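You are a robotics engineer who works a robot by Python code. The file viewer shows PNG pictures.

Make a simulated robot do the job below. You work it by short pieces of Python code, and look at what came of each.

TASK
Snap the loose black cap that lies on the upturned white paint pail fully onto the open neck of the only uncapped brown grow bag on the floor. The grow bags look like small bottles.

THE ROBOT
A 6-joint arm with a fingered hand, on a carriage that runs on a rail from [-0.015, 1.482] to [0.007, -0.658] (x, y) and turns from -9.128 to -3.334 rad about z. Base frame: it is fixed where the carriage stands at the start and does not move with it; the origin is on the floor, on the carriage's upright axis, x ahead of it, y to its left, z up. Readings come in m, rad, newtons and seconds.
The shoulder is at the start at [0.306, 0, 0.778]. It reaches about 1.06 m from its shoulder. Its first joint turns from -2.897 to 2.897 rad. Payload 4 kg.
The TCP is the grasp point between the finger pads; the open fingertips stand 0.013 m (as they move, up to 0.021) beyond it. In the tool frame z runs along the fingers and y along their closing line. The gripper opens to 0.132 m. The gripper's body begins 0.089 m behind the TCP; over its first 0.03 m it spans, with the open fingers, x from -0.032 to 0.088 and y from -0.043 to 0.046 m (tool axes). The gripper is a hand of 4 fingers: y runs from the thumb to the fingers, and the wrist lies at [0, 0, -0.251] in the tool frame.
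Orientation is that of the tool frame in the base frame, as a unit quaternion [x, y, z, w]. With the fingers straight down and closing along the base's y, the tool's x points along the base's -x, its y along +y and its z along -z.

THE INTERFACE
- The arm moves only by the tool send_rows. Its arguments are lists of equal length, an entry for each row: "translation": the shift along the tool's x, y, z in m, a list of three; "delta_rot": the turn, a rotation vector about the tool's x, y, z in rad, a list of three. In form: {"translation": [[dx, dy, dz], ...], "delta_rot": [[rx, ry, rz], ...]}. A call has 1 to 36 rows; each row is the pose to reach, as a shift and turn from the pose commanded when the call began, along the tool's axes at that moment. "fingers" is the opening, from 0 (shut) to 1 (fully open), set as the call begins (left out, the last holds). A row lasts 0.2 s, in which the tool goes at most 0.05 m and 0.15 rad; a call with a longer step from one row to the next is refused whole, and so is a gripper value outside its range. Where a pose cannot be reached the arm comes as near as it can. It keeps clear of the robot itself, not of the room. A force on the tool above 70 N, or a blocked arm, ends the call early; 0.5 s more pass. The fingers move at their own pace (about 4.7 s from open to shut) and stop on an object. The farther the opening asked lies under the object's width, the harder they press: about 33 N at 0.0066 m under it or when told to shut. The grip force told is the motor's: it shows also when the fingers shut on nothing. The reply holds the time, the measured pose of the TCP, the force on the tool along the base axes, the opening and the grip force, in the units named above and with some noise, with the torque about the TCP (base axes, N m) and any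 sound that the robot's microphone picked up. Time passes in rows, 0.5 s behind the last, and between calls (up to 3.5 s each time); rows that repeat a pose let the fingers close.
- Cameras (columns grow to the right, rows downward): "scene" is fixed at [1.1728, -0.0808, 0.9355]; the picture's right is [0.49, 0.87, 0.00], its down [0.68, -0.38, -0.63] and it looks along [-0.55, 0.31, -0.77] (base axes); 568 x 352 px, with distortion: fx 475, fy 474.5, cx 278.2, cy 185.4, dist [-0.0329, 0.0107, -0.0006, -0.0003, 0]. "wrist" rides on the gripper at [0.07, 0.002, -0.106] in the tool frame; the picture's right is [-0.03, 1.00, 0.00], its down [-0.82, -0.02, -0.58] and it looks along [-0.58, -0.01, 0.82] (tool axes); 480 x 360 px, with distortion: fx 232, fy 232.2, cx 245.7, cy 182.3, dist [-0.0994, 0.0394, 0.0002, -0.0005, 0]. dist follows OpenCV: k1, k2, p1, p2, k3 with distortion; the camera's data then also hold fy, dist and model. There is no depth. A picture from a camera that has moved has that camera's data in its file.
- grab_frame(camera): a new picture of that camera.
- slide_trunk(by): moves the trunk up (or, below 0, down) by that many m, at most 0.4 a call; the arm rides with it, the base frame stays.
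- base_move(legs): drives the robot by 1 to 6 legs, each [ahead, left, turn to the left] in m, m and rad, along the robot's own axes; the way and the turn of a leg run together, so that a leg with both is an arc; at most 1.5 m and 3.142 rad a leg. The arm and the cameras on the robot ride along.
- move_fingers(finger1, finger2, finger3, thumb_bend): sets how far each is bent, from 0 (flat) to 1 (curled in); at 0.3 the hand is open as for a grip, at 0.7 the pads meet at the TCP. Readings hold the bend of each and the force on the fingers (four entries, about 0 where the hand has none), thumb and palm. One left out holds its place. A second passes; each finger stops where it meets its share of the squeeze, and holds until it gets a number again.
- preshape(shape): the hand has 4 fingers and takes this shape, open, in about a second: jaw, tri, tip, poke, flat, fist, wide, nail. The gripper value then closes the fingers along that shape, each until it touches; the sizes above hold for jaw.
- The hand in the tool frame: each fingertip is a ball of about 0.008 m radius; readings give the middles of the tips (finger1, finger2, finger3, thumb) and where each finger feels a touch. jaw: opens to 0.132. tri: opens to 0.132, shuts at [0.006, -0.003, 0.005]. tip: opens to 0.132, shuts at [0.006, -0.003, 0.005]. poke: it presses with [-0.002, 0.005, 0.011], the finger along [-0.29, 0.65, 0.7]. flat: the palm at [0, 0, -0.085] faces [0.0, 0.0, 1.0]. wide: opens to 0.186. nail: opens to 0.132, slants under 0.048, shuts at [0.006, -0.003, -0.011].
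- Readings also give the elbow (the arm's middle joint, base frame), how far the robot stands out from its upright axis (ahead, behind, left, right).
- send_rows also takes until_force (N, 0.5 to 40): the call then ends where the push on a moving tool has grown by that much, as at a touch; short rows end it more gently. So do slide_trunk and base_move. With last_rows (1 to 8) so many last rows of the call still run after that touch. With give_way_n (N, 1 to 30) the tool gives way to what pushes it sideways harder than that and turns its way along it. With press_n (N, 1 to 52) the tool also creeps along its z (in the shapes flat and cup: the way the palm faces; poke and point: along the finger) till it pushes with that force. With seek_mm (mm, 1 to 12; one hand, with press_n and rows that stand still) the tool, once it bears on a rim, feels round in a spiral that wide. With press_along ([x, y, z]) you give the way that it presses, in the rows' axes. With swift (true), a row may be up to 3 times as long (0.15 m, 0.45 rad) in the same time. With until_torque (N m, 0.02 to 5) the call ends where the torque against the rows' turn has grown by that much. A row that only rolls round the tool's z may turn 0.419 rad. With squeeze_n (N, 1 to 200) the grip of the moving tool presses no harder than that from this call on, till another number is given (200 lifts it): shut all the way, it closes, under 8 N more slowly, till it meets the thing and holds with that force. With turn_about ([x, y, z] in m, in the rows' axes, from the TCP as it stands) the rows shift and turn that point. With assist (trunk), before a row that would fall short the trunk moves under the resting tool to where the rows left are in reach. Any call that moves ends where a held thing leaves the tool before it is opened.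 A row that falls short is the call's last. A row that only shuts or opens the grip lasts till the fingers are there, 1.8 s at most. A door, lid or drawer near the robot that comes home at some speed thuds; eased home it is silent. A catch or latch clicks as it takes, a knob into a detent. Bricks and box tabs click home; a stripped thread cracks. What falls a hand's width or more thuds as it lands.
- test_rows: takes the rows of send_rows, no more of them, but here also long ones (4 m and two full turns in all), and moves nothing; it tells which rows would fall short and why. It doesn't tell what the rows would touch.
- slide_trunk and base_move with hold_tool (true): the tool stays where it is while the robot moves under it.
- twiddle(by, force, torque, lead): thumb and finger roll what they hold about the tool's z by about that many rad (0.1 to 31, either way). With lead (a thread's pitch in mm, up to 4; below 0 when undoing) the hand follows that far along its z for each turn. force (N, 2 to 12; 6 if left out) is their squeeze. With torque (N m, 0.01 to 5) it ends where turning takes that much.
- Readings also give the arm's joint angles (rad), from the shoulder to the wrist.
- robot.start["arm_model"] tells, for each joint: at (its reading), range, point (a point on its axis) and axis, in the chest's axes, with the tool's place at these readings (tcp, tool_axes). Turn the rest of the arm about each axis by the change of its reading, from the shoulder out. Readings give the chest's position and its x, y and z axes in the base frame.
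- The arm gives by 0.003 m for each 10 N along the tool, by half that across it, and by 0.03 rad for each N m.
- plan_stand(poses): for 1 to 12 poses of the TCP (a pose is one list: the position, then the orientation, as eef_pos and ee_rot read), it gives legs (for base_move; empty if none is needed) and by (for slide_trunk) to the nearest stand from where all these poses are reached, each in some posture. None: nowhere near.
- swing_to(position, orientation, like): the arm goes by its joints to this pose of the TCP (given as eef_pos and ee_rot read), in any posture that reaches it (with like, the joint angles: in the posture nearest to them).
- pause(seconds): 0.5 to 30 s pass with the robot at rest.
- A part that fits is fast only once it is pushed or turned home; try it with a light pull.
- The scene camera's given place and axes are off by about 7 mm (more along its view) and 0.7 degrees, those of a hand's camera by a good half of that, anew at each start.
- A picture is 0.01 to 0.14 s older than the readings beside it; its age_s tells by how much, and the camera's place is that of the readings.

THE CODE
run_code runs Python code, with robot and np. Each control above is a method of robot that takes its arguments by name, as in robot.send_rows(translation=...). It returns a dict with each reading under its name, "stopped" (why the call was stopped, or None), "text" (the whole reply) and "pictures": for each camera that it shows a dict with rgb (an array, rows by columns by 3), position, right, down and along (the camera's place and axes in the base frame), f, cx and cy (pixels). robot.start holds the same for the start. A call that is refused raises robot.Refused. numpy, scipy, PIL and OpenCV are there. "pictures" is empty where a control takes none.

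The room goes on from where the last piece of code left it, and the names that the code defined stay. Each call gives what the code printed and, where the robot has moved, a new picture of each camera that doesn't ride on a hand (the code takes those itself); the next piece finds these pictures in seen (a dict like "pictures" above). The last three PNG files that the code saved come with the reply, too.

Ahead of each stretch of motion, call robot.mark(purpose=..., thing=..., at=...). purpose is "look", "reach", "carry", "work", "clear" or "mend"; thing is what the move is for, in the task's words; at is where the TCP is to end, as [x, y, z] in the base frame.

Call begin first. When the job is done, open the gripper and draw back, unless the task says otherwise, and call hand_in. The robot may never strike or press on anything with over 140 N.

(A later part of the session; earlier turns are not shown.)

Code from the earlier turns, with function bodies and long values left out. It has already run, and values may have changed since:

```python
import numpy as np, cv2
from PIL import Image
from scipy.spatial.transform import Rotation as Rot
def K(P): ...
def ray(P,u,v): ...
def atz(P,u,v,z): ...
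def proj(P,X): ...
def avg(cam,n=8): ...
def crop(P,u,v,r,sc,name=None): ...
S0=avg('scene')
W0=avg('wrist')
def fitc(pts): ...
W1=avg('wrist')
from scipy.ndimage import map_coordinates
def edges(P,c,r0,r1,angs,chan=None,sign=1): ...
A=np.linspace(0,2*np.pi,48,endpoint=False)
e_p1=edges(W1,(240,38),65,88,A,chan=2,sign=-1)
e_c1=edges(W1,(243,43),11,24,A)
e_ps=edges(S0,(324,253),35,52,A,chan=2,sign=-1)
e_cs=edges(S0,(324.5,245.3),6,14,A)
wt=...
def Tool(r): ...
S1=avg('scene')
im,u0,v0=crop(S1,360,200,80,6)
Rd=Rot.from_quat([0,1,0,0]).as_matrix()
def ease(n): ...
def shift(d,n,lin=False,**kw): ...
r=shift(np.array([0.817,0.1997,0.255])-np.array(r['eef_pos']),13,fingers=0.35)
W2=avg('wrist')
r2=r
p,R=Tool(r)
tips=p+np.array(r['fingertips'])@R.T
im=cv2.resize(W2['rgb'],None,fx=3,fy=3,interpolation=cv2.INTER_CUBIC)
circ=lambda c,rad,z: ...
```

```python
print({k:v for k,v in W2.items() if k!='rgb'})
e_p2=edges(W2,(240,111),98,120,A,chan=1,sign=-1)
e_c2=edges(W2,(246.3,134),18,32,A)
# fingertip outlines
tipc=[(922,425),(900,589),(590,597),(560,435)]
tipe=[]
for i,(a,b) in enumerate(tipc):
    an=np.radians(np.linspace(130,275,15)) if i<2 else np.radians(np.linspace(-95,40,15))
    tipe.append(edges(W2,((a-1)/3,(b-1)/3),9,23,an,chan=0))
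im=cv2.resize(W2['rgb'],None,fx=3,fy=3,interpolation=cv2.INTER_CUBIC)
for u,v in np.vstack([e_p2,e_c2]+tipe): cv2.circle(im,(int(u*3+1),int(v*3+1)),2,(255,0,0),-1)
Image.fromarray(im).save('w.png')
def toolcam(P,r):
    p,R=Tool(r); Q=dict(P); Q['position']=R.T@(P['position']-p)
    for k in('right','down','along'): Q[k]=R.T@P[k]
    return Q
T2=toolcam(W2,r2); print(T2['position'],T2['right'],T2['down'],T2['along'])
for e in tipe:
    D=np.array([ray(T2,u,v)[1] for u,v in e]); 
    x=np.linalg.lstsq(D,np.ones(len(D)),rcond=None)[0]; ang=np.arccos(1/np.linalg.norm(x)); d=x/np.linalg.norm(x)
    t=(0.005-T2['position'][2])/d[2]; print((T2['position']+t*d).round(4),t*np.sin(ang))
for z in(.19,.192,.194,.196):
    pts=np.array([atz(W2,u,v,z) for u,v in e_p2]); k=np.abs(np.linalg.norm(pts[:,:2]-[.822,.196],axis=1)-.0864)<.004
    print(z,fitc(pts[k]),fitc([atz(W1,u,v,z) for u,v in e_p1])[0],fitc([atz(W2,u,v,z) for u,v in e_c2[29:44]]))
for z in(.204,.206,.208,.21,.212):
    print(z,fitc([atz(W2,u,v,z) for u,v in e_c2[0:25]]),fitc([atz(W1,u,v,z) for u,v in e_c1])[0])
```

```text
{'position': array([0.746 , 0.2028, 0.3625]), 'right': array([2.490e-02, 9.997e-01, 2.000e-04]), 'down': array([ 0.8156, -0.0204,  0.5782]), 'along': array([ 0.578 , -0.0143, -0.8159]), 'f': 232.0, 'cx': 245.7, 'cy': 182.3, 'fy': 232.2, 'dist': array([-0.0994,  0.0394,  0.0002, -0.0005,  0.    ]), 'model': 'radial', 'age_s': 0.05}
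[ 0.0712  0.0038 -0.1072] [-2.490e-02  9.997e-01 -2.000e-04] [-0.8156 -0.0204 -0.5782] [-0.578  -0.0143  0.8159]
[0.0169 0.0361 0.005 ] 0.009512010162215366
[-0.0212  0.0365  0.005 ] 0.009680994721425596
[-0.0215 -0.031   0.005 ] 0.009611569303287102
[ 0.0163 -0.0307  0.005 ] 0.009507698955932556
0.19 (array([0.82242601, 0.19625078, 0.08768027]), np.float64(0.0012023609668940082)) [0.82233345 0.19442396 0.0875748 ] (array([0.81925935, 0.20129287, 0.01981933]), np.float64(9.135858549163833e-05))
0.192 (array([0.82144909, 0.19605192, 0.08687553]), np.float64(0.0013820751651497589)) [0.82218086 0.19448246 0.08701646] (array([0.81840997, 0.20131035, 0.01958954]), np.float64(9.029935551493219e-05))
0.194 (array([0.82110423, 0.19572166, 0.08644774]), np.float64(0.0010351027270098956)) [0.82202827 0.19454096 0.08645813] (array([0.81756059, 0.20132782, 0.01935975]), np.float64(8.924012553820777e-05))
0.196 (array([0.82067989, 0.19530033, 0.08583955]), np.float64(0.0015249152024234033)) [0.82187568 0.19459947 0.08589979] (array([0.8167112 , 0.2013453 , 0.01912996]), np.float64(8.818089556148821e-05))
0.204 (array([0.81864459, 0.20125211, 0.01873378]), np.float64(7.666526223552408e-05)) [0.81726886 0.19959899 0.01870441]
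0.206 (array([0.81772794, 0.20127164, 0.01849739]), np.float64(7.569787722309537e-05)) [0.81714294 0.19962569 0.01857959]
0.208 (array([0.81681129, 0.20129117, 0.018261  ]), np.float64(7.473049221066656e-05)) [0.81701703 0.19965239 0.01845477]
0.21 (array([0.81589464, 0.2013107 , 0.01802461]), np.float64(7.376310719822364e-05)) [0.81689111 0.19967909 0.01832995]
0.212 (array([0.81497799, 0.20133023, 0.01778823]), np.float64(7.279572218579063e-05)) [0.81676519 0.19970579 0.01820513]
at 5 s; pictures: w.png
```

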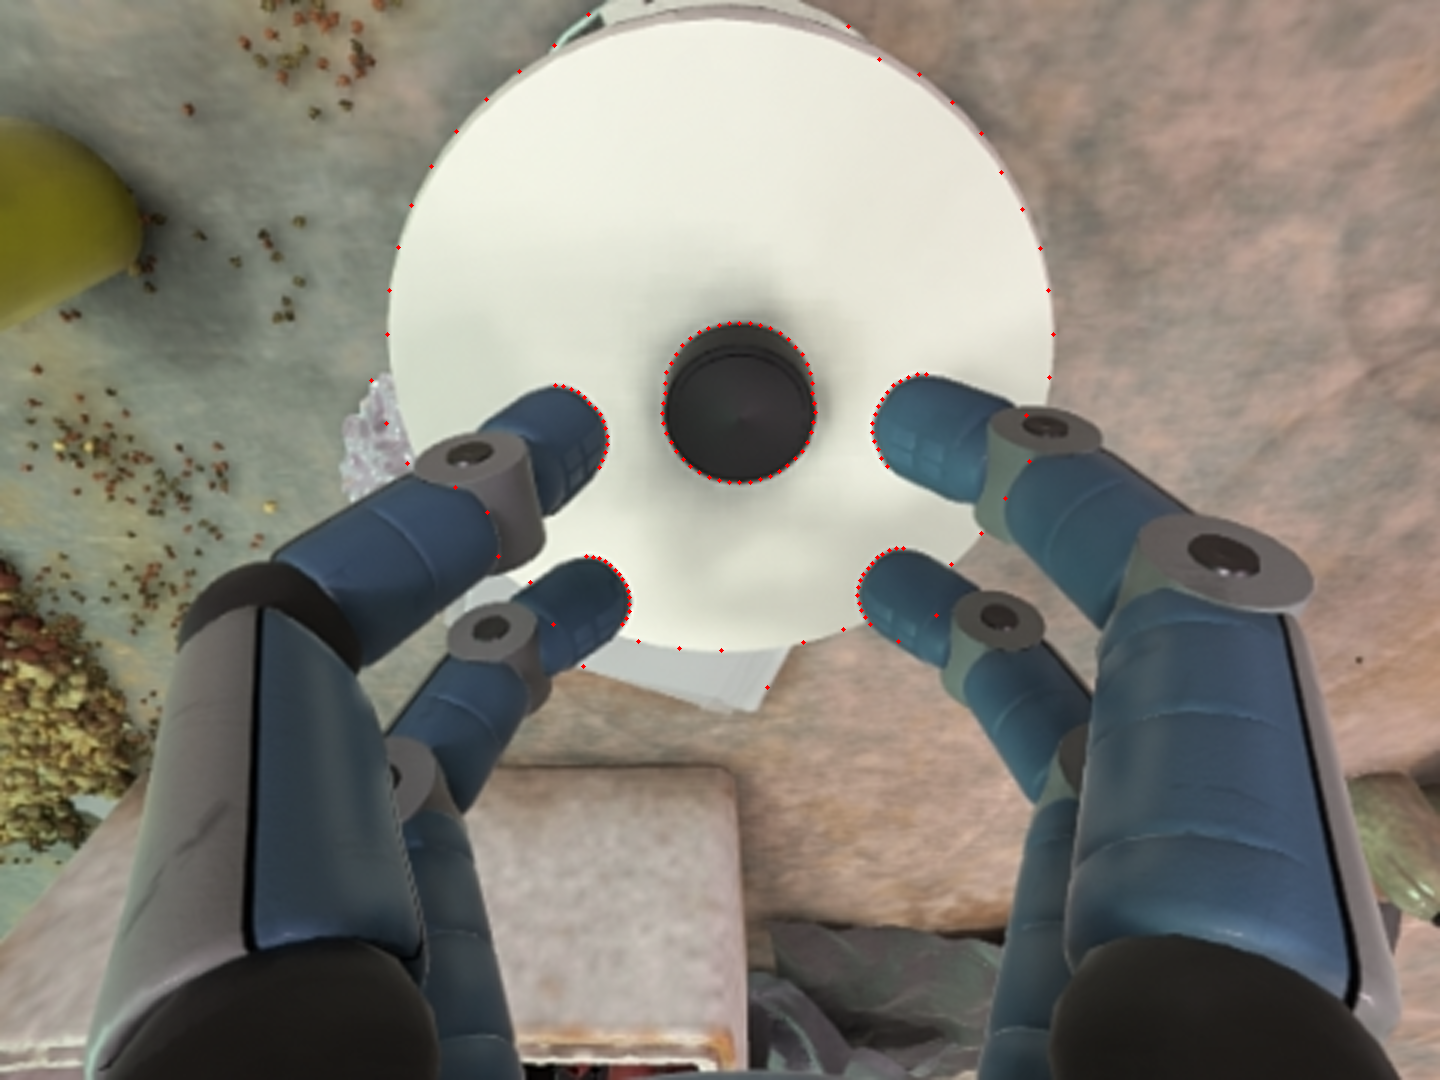

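```python
robot.mark(purpose='reach',thing='loose black cap',at=[0.8185,0.1995,0.206])
zs=list(np.arange(1,10)*0.0049)+[0.0465]+list(0.0465+np.arange(1,13)*0.0008)
rows=[(Rd.T@np.array([0.0015*min(1,z/.03),-0.0005*min(1,z/.03),-z])).tolist() for z in zs]
r=robot.send_rows(translation=rows,delta_rot=[[0,0,0]]*len(rows),until_force=2.5,fingers=0.29)
print(r['text'])
W3=avg('wrist'); r3=r; print(W3['position'])
crop(W3,246,160,100,6,'w.png');
```

```text
time: 9.4
eef_pos: [0.8185, 0.2002, 0.2039]
ee_rot: [0.0, 1.0, 0.0, 0.0]
contact_force: [-0.6, 0.1, 0.4]
torque: [0.0, 0.02, -0.03]
opening: 0.0385
finger_force: 0.0
shape: jaw
bend: [0.58, 0.58, 0.58, 0.58]
finger forces: [0.2, 0.0, 0.1, 0.0, 0.0, 0.0]
fingertips: [[0.0176, 0.0271, 0.0055], [-0.0185, 0.0271, 0.0042], [-0.0185, -0.027, 0.0047], [0.0185, -0.027, 0.0047]]
joint angles: [0.283, 1.388, 0.0, 1.553, 0.0, 0.202, -1.855]
elbow: [0.7107, 0.2326, 0.8147]
joints allow a turn about the tool's z of: [4.887, -1.222]
trunk travel left (down, up): [-0.094, 0.534]
robot x, y, heading: [-0.0043, 0.3509, 0.001]
stands out: [0.877, 0.3, 1.363, 1.24]
chest position: [0.301, 0.3511, 0.7786]
chest axes: [[1.0, 0.0001, 0.0], [-0.0001, 1.0, 0.0], [0.0, 0.0, 1.0]]
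stopped in row 18: the force on the tool changed by as much as was asked; the commanded pose now lies on the row's line, as far along as the tool got
[0.7478 0.2027 0.3125]
at 9 s; pictures: scene, w.png
```

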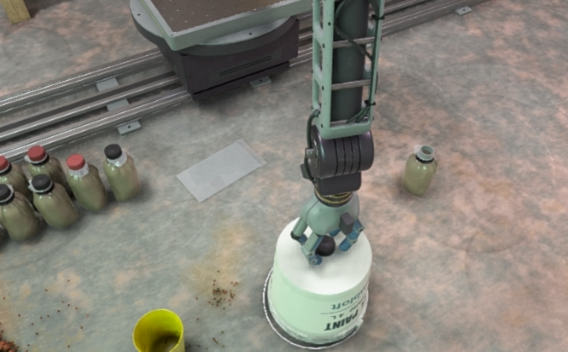

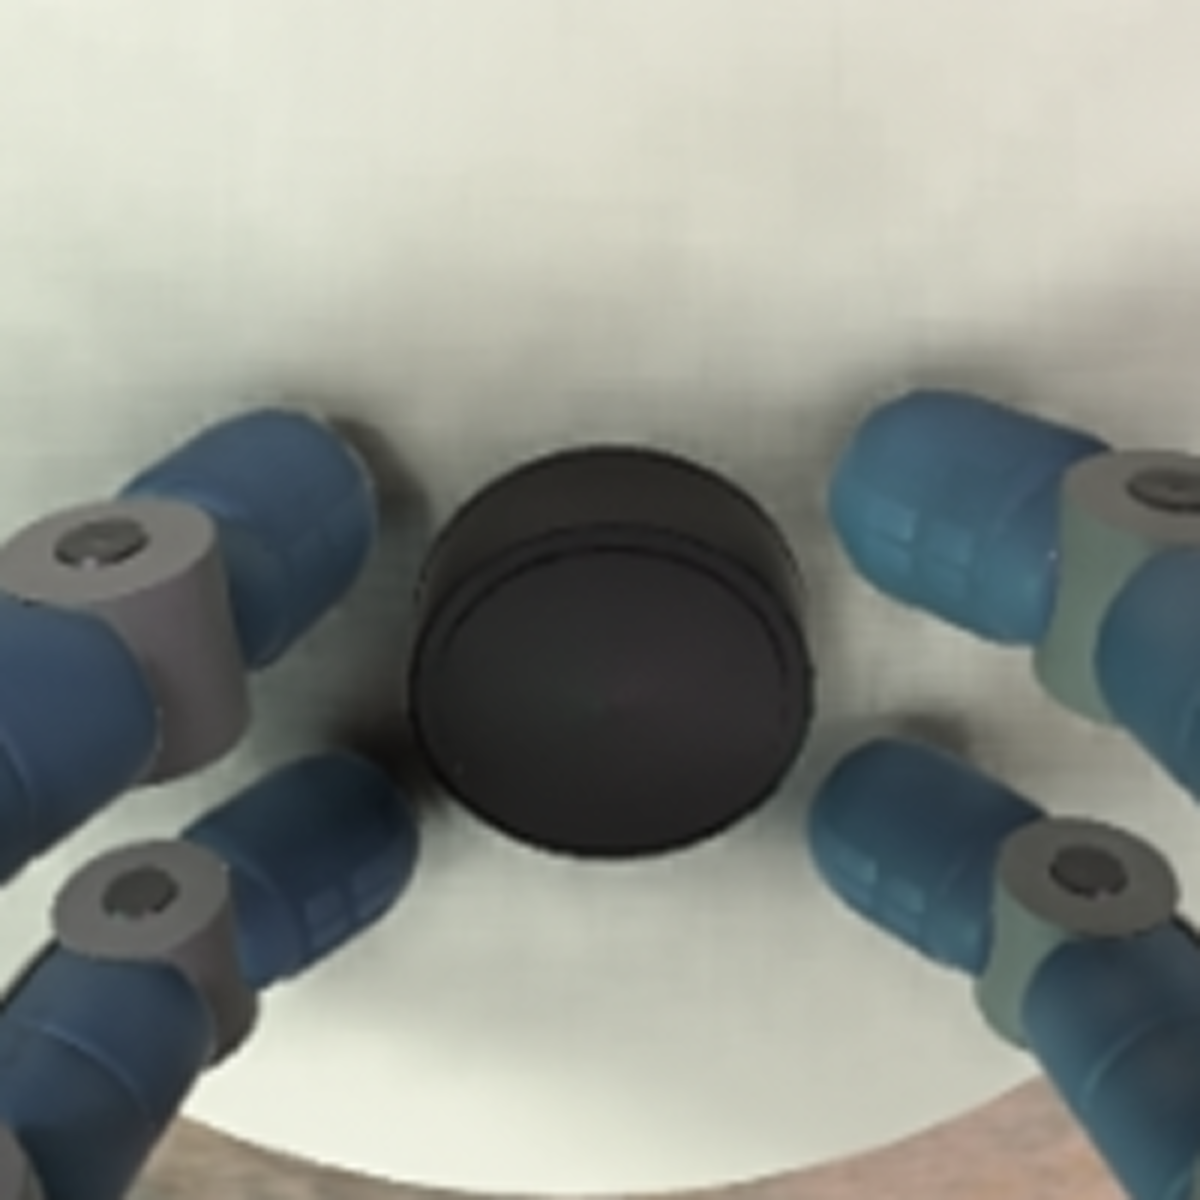

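```python
TC=dict(T2); TC['position']=np.array([0.0698,0.001,-0.1024])
def tc(P): Q=dict(TC); Q['rgb']=P['rgb']; return Q
e_c3=edges(W3,(247.5,168),27,42,A)
for z in(.012,.013,.014,.015,.016): print(z,fitc([atz(TC,u,v,z) for u,v in e_c3[29:44]]))
for z in(-.002,-.001,0,.001,.002,.003): print(z,fitc([atz(TC,u,v,z) for u,v in np.vstack([e_c3[1:17],e_c3[22:24]])]))
```

```text
0.012 (array([0.00154147, 0.00022751, 0.01853014]), np.float64(4.521027308087388e-05))
0.013 (array([0.0009448 , 0.00022076, 0.01869212]), np.float64(4.5605467775635394e-05))
0.014 (array([0.00034814, 0.00021401, 0.01885409]), np.float64(4.6000662470399155e-05))
0.015 (array([-0.00024853,  0.00020725,  0.01901607]), np.float64(4.6395857165160396e-05))
0.016 (array([-0.00084519,  0.0002005 ,  0.01917805]), np.float64(4.6791051859923704e-05))
-0.002 (array([0.00212491, 0.00021413, 0.01771048]), np.float64(4.556097426423429e-05))
-0.001 (array([0.00145086, 0.0002063 , 0.01788687]), np.float64(4.601476882861932e-05))
0 (array([0.00077681, 0.00019848, 0.01806327]), np.float64(4.646856339300399e-05))
0.001 (array([0.00010275, 0.00019065, 0.01823967]), np.float64(4.692235795739046e-05))
0.002 (array([-0.0005713 ,  0.00018282,  0.01841607]), np.float64(4.737615252177406e-05))
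0.003 (array([-0.00124536,  0.00017499,  0.01859247]), np.float64(4.782994708615692e-05))
at 9 s; pictures: none, as the robot has not moved
```

```python
r=robot.send_rows(translation=[[0,0,-0.0004]]*6,delta_rot=[[0,0,0]]*6,fingers=0.0,squeeze_n=20)
print(r['text'])
W4=avg('wrist'); r4=r; print(W4['position'])
crop(W4,246,160,100,6,'w.png');
```

```text
time: 11.7
eef_pos: [0.8192, 0.1993, 0.2052]
ee_rot: [0.0, 1.0, 0.0, 0.0]
contact_force: [-0.5, -0.9, 0.8]
mean force: [-0.05, -0.05, -0.05]
torque: [-0.01, 0.0, 0.02]
opening: 0.0175
finger_force: 13.6
shape: jaw
bend: [0.66, 0.68, 0.66, 0.66]
finger forces: [17.8, 13.4, 16.5, 0.0, 11.8, 0.0]
fingertips: [[0.0185, 0.0158, 0.0033], [-0.019, 0.0128, 0.0041], [-0.0179, -0.0147, 0.0045], [0.0197, -0.012, 0.0023]]
touch: [[0.0163, 0.012, 0.0042], [-0.0139, 0.0097, 0.004], [-0.0152, -0.012, 0.0045], [0.0155, -0.0097, 0.0025]]
joint angles: [0.284, 1.386, 0.0, 1.553, 0.0, 0.201, -1.855]
elbow: [0.7082, 0.2332, 0.8168]
joints allow a turn about the tool's z of: [4.887, -1.222]
trunk travel left (down, up): [-0.094, 0.534]
robot x, y, heading: [-0.0043, 0.3509, 0.001]
stands out: [0.877, 0.3, 1.363, 1.24]
chest position: [0.301, 0.3511, 0.7786]
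chest axes: [[1.0, 0.0001, 0.0], [-0.0001, 1.0, 0.0], [0.0, 0.0, 1.0]]
[0.7476 0.2018 0.3123]
at 12 s; pictures: scene, w.png
```

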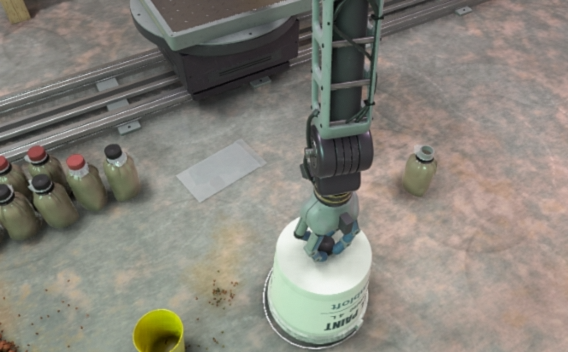

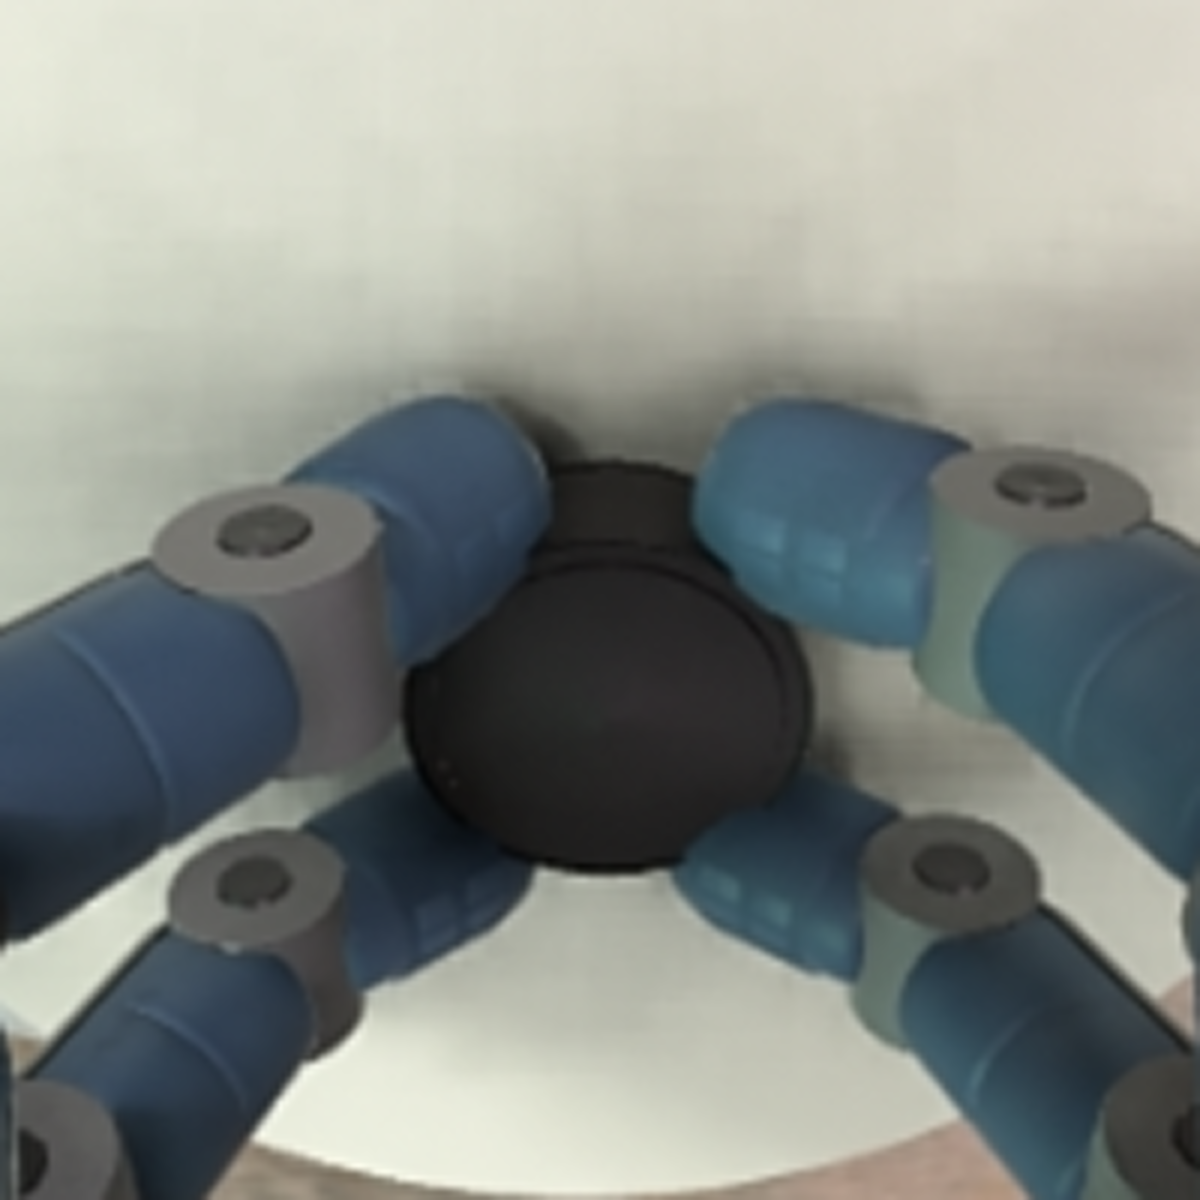

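```python
def path(pts,n,**kw):
    # Bezier through control points (relative, base axes)
    from math import comb
    pts=np.vstack([[0,0,0],pts]); m=len(pts)-1
    P=[sum(comb(m,i)*s**i*(1-s)**(m-i)*pts[i] for i in range(m+1)) for s in ease(n)]
    return robot.send_rows(translation=[(Rd.T@p).tolist() for p in P],delta_rot=[[0,0,0]]*n,**kw)
robot.mark(purpose='carry',thing='loose black cap',at=[0.68,0.58,0.15])
r=path([[0,0,.06],[-0.02,0.06,.07],[-0.095,0.285,0.02]],16)
print(r['text'])
W5=avg('wrist'); r5=r; S5=avg('scene'); print(W5['position'])
Image.fromarray(cv2.resize(W5['rgb'],None,fx=3,fy=3,interpolation=cv2.INTER_CUBIC)).save('w.png')
crop(S5,410,170,60,8,'s.png');
```

```text
time: 15.3
eef_pos: [0.7251, 0.4844, 0.2244]
ee_rot: [0.001, 1.0, 0.0, 0.0]
contact_force: [0.3, 0.6, 0.2]
torque: [-0.02, 0.0, 0.0]
opening: 0.0175
finger_force: 14.1
shape: jaw
bend: [0.66, 0.68, 0.66, 0.66]
finger forces: [17.6, 13.5, 16.3, 0.0, 11.7, 0.0]
fingertips: [[0.0185, 0.0158, 0.0033], [-0.019, 0.0128, 0.0041], [-0.0179, -0.0147, 0.0045], [0.0197, -0.012, 0.0023]]
touch: [[0.016, 0.0124, 0.0035], [-0.0143, 0.0097, 0.004], [-0.0148, -0.0122, 0.0038], [0.0153, -0.0099, 0.0023]]
joint angles: [-0.307, 1.297, 0.0, 1.887, 0.021, -0.044, -1.283]
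elbow: [0.7028, 0.4774, 0.8537]
joints allow a turn about the tool's z of: [4.538, -1.92]
trunk travel left (down, up): [-0.094, 0.534]
robot x, y, heading: [-0.0043, 0.3508, 0.001]
stands out: [0.804, 0.3, 1.363, 1.24]
chest position: [0.301, 0.3511, 0.7786]
chest axes: [[1.0, 0.0, 0.0], [0.0, 1.0, 0.0], [0.0, 0.0, 1.0]]
[0.6517 0.4863 0.3335]
at 15 s; pictures: scene, w.png, s.png
```

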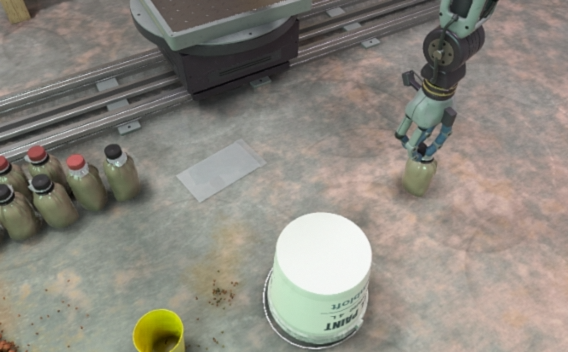

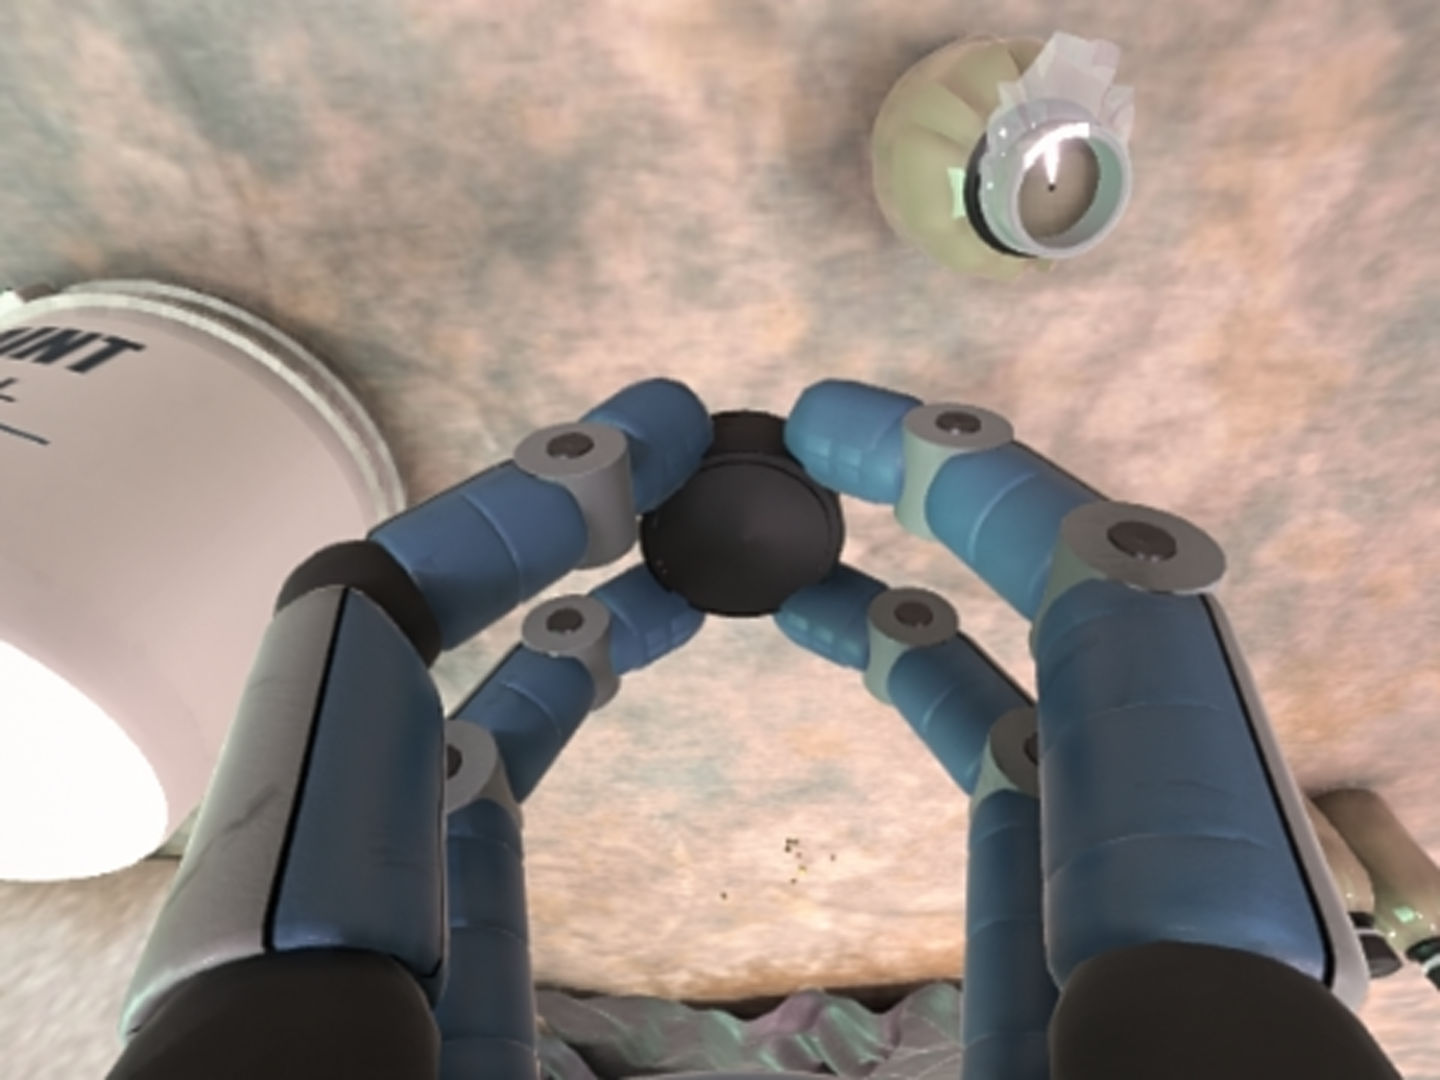

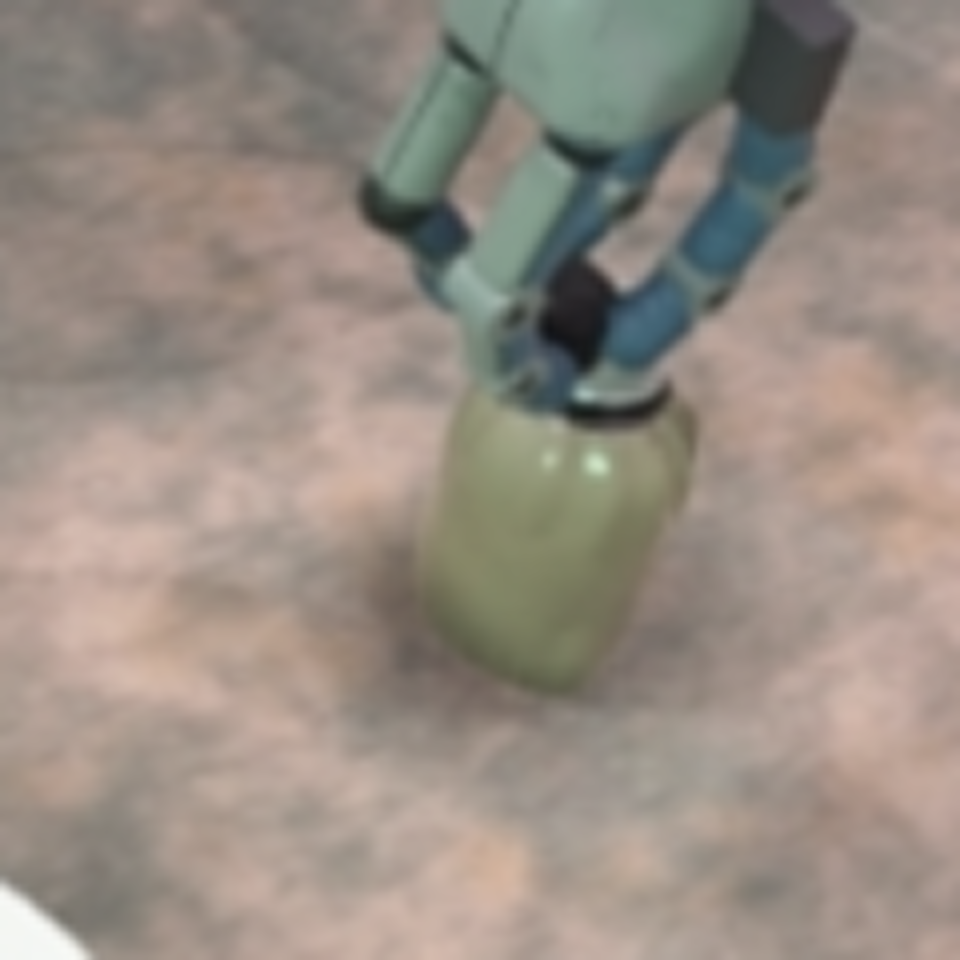

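```python
print({k:v for k,v in W5.items() if k in('position','right','down','along')})
g=robot.grab_frame(camera='wrist'); print({k:v for k,v in g.items() if k!='pictures'}, g['pictures']['wrist']['position'])
crop(W5,352,60,35,14,'w.png');
def wcam(P,p):
    Q=dict(TC); Q['rgb']=P['rgb']; Q['position']=np.array(p)+Rd@TC['position']
    for k in('right','down','along'): Q[k]=Rd@TC[k]
    return Q
C5=wcam(W5,[0.7242,0.4846,0.2247])
for z in(.11,.12,.13,.14,.15): print(z,atz(C5,357,62.5,z),atz(S0,426.6,149.6,z))
print(proj(S0,[0.7242,0.4846,0.2247]),proj(S0,[0.8185,.1995,.204]))
```

```text
{'position': array([0.6517, 0.4863, 0.3335]), 'right': array([ 2.650e-02,  9.996e-01, -7.000e-04]), 'down': array([ 0.8162, -0.0213,  0.5774]), 'along': array([ 0.5772, -0.0159, -0.8165])}
{'stopped': None, 'text': 'taken', 'taken': ''} [0.6517 0.4863 0.3335]
0.11 [0.68341008 0.58151098 0.11      ] [0.65893336 0.61307336 0.11      ]
0.12 [0.68207383 0.57709315 0.12      ] [0.66515827 0.60466787 0.12      ]
0.13 [0.68073757 0.57267533 0.13      ] [0.67138319 0.59626238 0.13      ]
0.14 [0.67940132 0.5682575  0.14      ] [0.6776081  0.58785689 0.14      ]
0.15 [0.67806506 0.56383968 0.15      ] [0.68383301 0.5794514  0.15      ]
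[[412.56969038 153.20088977]] [[318.81012519 251.34511948]]
at 15 s; pictures: w.png
```

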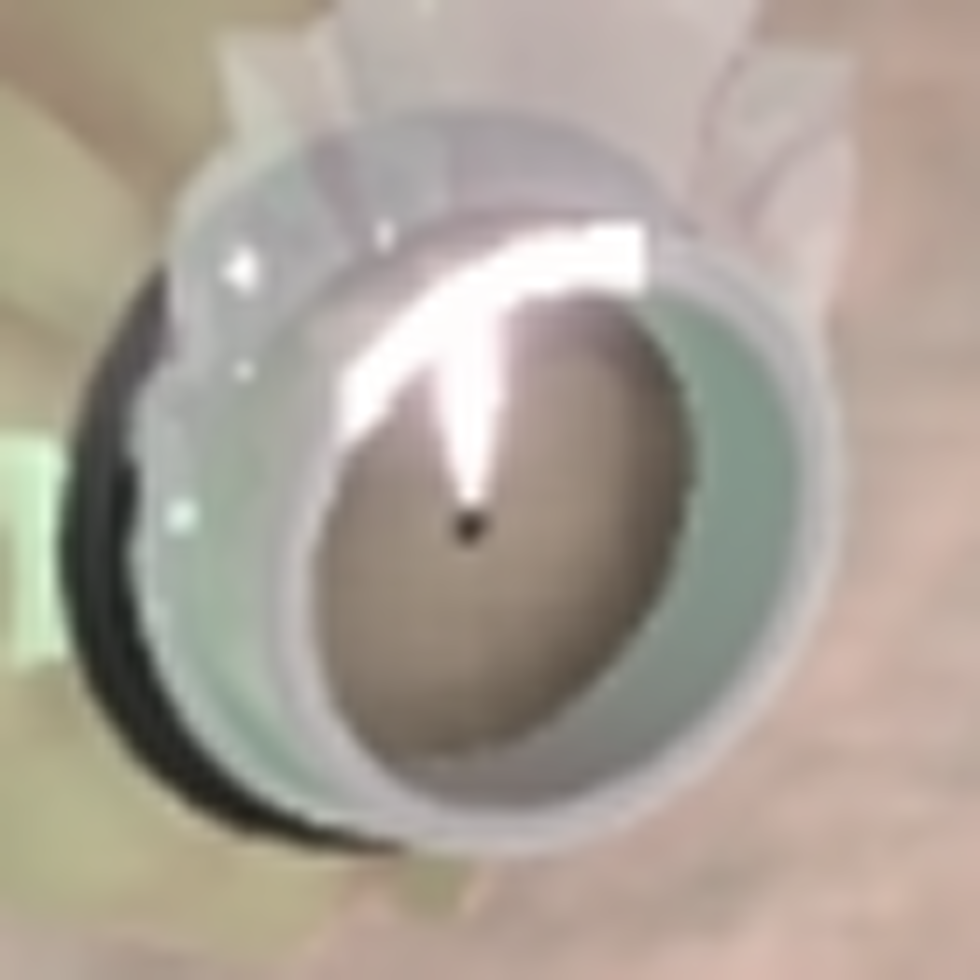

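```python
cv=lambda L,u0,v0,s:np.array([(u0+(a+.5)/s-.5,v0+(b+.5)/s-.5) for a,b in L])
in5=cv([(315,600),(335,470),(420,370),(560,293),(660,292),(750,345),(798,480),(770,620),(690,730),(580,797),(490,808),(390,775),(335,705)],317,25,14)
out5=cv([(640,226),(780,290),(845,460),(815,630),(720,765),(600,845),(490,857),(275,640),(340,385),(480,265)],317,25,14)
for z in(.11,.12,.125,.13,.135,.14,.15): print(z,fitc([atz(C5,u,v,z) for u,v in in5]),fitc([atz(C5,u,v,z) for u,v in out5])[0],atz(S0,420.1,156.6,z))
print(atz(S0,416-6.5,186+7,0))
```

```text
0.11 (array([0.68491392, 0.58105985, 0.01513202]), np.float64(0.00016910264046123268)) [0.68494184 0.58128349 0.01815212] [0.66918608 0.58440158 0.11      ]
0.12 (array([0.6835084 , 0.5766628 , 0.01443502]), np.float64(0.00016131348152702637)) [0.68353503 0.57687615 0.01731601] [0.6752868  0.57634341 0.12      ]
0.125 (array([0.68280563, 0.57446428, 0.01408651]), np.float64(0.00015741890205996447)) [0.68283163 0.57467247 0.01689795] [0.67833715 0.57231433 0.125     ]
0.13 (array([0.68210287, 0.57226576, 0.01373801]), np.float64(0.00015352432259285823)) [0.68212822 0.5724688  0.01647989] [0.68138751 0.56828525 0.13      ]
0.135 (array([0.68140011, 0.57006724, 0.01338951]), np.float64(0.00014962974312577183)) [0.68142482 0.57026513 0.01606183] [0.68443787 0.56425616 0.135     ]
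0.14 (array([0.68069735, 0.56786871, 0.013041  ]), np.float64(0.00014573516365866008)) [0.68072141 0.56806145 0.01564377] [0.68748822 0.56022708 0.14      ]
0.15 (array([0.67929183, 0.56347167, 0.012344  ]), np.float64(0.00013794600472447218)) [0.6793146  0.56365411 0.01480765] [0.69358894 0.55216892 0.15      ]
[0.6865412  0.56820424 0.        ]
at 15 s; pictures: none, as the robot has not moved
```

```python
cmd=np.array([0.7242,0.4846,0.2247]); tgt=np.array([0.702,0.573,0.18])
d=tgt-cmd
r=path([[d[0]*.4,d[1]*.75,d[2]*.3],d],8); cmd5=cmd.copy(); cmd=tgt.copy()
print(r['text'])
W6=avg('wrist'); r6=r; S6=avg('scene'); print({k:v for k,v in W6.items() if k in('position','right','down','along')})
crop(W6,243,120,60,9,'w.png')
crop(S6,430,150,60,8,'s.png');
```

```text
time: 17.4
eef_pos: [0.701, 0.5728, 0.1815]
ee_rot: [0.0, 1.0, 0.0, 0.0]
contact_force: [0.3, -0.1, -0.4]
torque: [0.01, 0.03, 0.01]
opening: 0.0175
finger_force: 14.0
shape: jaw
bend: [0.66, 0.68, 0.66, 0.66]
finger forces: [17.7, 13.5, 16.2, 0.0, 11.7, 0.1]
fingertips: [[0.0185, 0.0158, 0.0033], [-0.019, 0.0128, 0.0041], [-0.0179, -0.0147, 0.0045], [0.0197, -0.012, 0.0023]]
touch: [[0.0163, 0.012, 0.0041], [-0.0141, 0.0102, 0.0041], [-0.014, -0.0122, 0.0036], [0.0156, -0.0101, 0.0032]]
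joint angles: [-0.506, 1.405, 0.0, 1.758, 0.03, -0.021, -1.094]
elbow: [0.6724, 0.5548, 0.8094]
joints allow a turn about the tool's z of: [5.236, -2.967]
trunk travel left (down, up): [-0.094, 0.534]
robot x, y, heading: [-0.0043, 0.3509, 0.001]
stands out: [0.78, 0.3, 1.363, 1.24]
chest position: [0.301, 0.3511, 0.7786]
chest axes: [[1.0, 0.0001, 0.0], [-0.0001, 1.0, 0.0], [0.0, 0.0, 1.0]]
{'position': array([0.6298, 0.5736, 0.288 ]), 'right': array([ 2.500e-02,  9.997e-01, -4.000e-04]), 'down': array([ 0.8153, -0.0202,  0.5788]), 'along': array([ 0.5786, -0.0148, -0.8156])}
at 17 s; pictures: scene, w.png, s.png
```

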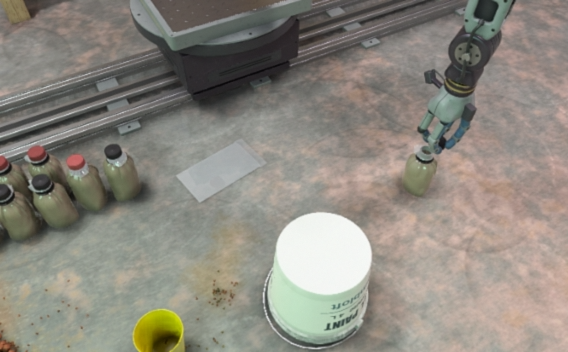

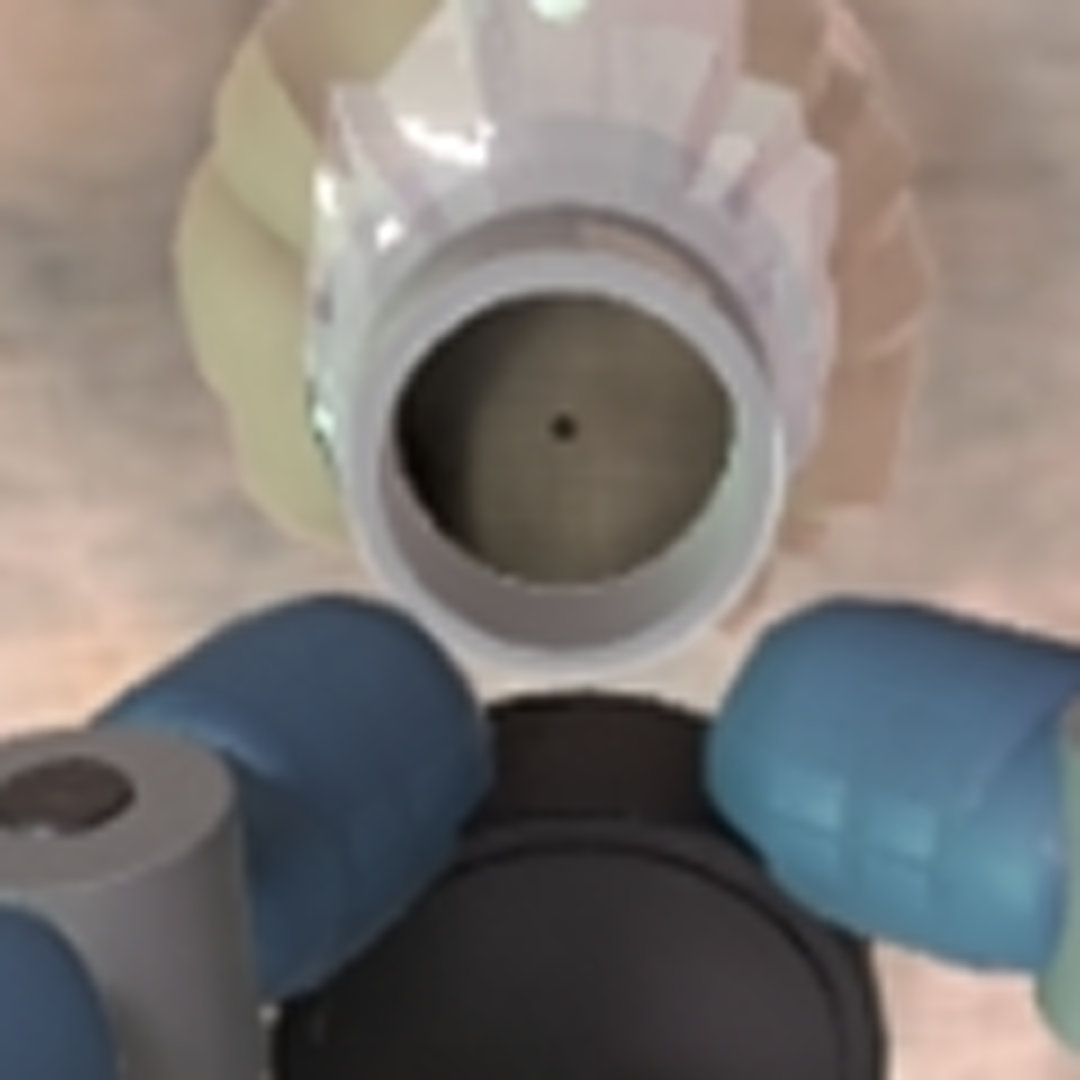

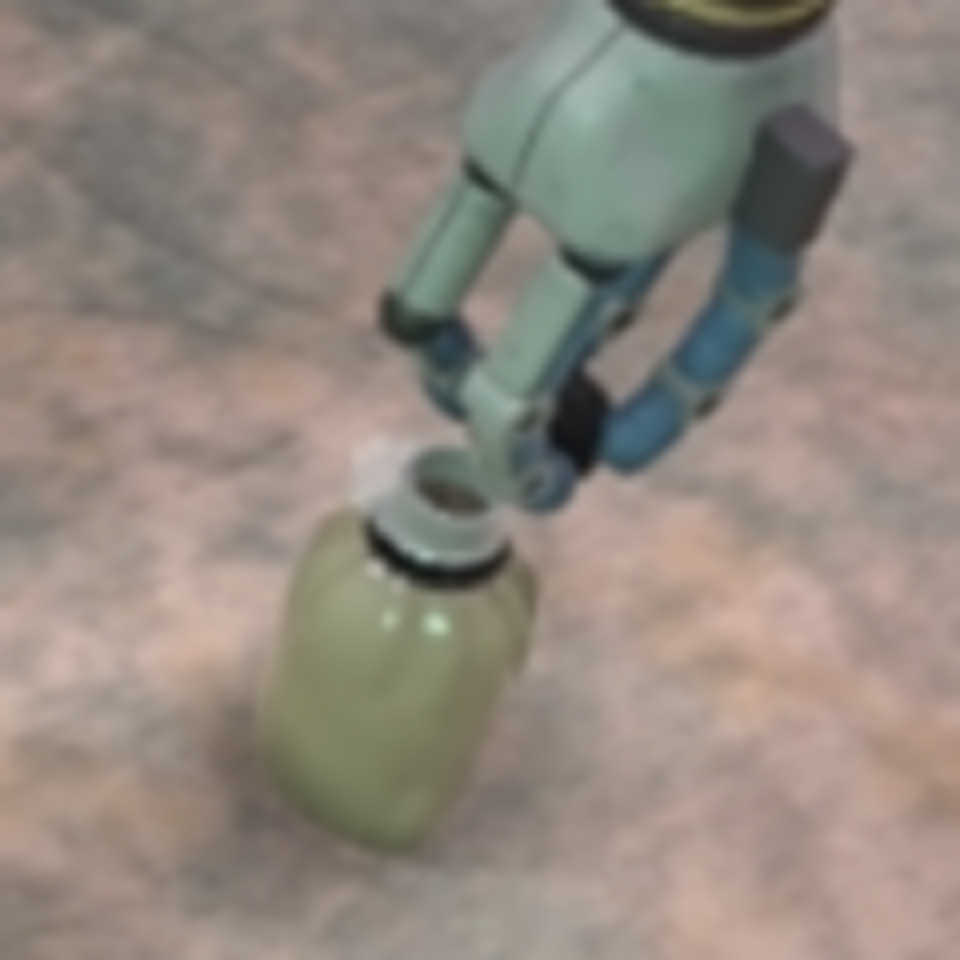

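```python
C6=wcam(W6,cmd)
in6=cv([(380,470),(400,390),(460,322),(560,290),(660,316),(720,375),(746,470),(722,560),(660,622),(565,650),(470,625),(405,560)],183,60,9)
out6=cv([(560,248),(700,300),(785,470),(750,590),(680,652),(565,684),(450,655),(365,570),(342,470),(420,305)],183,60,9)
for z in(.12,.125,.13,.135,.14): print(z,fitc([atz(C6,u,v,z) for u,v in in6]),fitc([atz(C6,u,v,z) for u,v in out6])[0],fitc([atz(C5,u,v,z) for u,v in in5])[0])
def tri(rs):
    M=sum(np.eye(3)-np.outer(d,d) for o,d in rs); b=sum((np.eye(3)-np.outer(d,d))@o for o,d in rs); X=np.linalg.solve(M,b)
    return X,[np.linalg.norm(np.cross(X-o,d)) for o,d in rs]
print(tri([ray(C5,*cv([(469,526)],317,25,14)[0]),ray(C6,*cv([(563,427)],183,60,9)[0])]))
def bright(P,n):
    c,u0,v0=crop(P,247,170,42,12); c=np.clip((c/255.)**0.5*400-60,0,255).astype(np.uint8); Image.fromarray(c).save(n); return u0,v0
print(bright(W3,'a.png'),bright(W6,'b.png'))
```

```text
0.12 (array([0.68645297, 0.57229994, 0.01454833]), np.float64(6.0635403524433396e-05)) [0.68662351 0.57227644 0.01760322] [0.6835084  0.5766628  0.01443502]
0.125 (array([0.68478262, 0.57235228, 0.01410042]), np.float64(5.876854996763041e-05)) [0.68494791 0.57232951 0.01706125] [0.68280563 0.57446428 0.01408651]
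0.13 (array([0.68311227, 0.57240462, 0.0136525 ]), np.float64(5.69016964108344e-05)) [0.68327231 0.57238257 0.01651928] [0.68210287 0.57226576 0.01373801]
0.135 (array([0.68144192, 0.57245696, 0.01320458]), np.float64(5.503484285405171e-05)) [0.68159671 0.57243564 0.01597731] [0.68140011 0.57006724 0.01338951]
0.14 (array([0.67977157, 0.5725093 , 0.01275667]), np.float64(5.316798929729892e-05)) [0.67992111 0.57248871 0.01543534] [0.68069735 0.56786871 0.013041  ]
(array([0.68250584, 0.57216686, 0.11807563]), [np.float64(0.00048423075882856714), np.float64(0.00048423075882848214)])
(205, 128) (205, 128)
at 17 s; pictures: a.png, b.png
```

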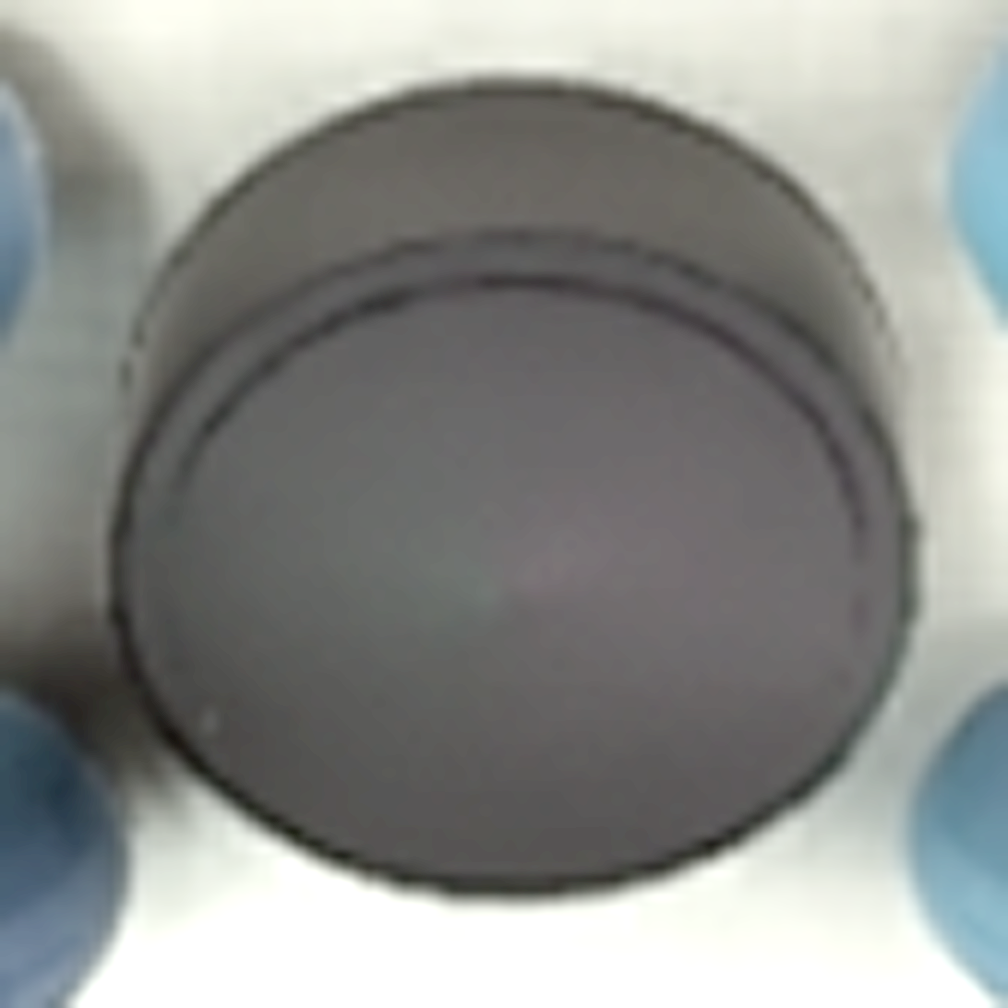

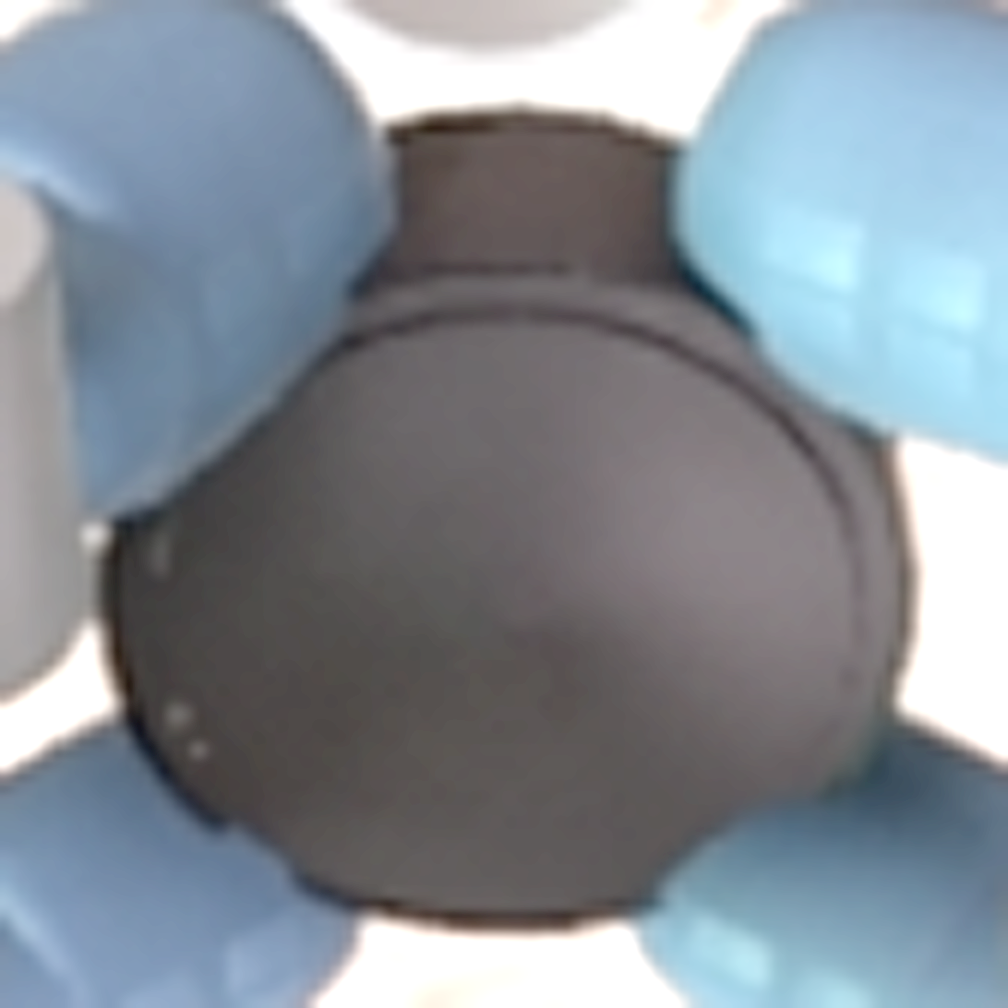

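```python
tgt=np.array([0.6826,0.5724,0.148]); d=tgt-cmd
robot.mark(purpose='carry',thing='loose black cap',at=tgt.tolist())
r=path([[d[0],d[1],d[2]*.4],d],7); cmd6=cmd.copy(); cmd=tgt.copy()
print(r['text'])
W7=avg('wrist'); r7=r; S7=avg('scene'); print({k:v for k,v in W7.items() if k in('position','right','down','along')})
C7=wcam(W7,cmd)
im,u0,v0=crop(W7,246,150,60,9,'w.png')
for u,v in proj(C7,circ((.6832,.5724),.0165,.13)): cv2.circle(im,(int((u-u0+.5)*9),int((v-v0+.5)*9)),2,(255,0,0),-1)
for u,v in proj(C7,circ((.6832,.5724),.0165,.12)): cv2.circle(im,(int((u-u0+.5)*9),int((v-v0+.5)*9)),2,(0,255,0),-1)
Image.fromarray(im).save('a.png')
crop(S7,425,155,45,10,'s.png');
```

```text
time: 19.2
eef_pos: [0.6823, 0.5718, 0.1475]
ee_rot: [0.0, 1.0, 0.0, 0.0]
contact_force: [-0.5, 0.8, -0.1]
torque: [-0.01, -0.02, 0.03]
opening: 0.0175
finger_force: 14.1
shape: jaw
bend: [0.66, 0.68, 0.66, 0.66]
finger forces: [17.7, 13.5, 16.3, 0.0, 11.7, 0.0]
fingertips: [[0.0185, 0.0158, 0.0033], [-0.019, 0.0128, 0.0041], [-0.0179, -0.0147, 0.0045], [0.0197, -0.012, 0.0023]]
touch: [[0.0154, 0.0111, 0.0036], [-0.0142, 0.0097, 0.0039], [-0.0145, -0.0116, 0.0038], [0.0151, -0.0103, 0.0026]]
joint angles: [-0.525, 1.478, 0.0, 1.733, 0.0, -0.07, -1.045]
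elbow: [0.6722, 0.5619, 0.7776]
joints allow a turn about the tool's z of: [4.189, -2.094]
trunk travel left (down, up): [-0.094, 0.534]
robot x, y, heading: [-0.0043, 0.3509, 0.001]
stands out: [0.77, 0.3, 1.363, 1.24]
chest position: [0.301, 0.3511, 0.7786]
chest axes: [[1.0, 0.0001, 0.0], [-0.0001, 1.0, 0.0], [0.0, 0.0, 1.0]]
{'position': array([0.6114, 0.573 , 0.2563]), 'right': array([ 2.690e-02,  9.997e-01, -3.000e-04]), 'down': array([ 0.8156, -0.0217,  0.5783]), 'along': array([ 0.578 , -0.0157, -0.8158])}
at 19 s; pictures: scene, w.png, a.png, s.png
```

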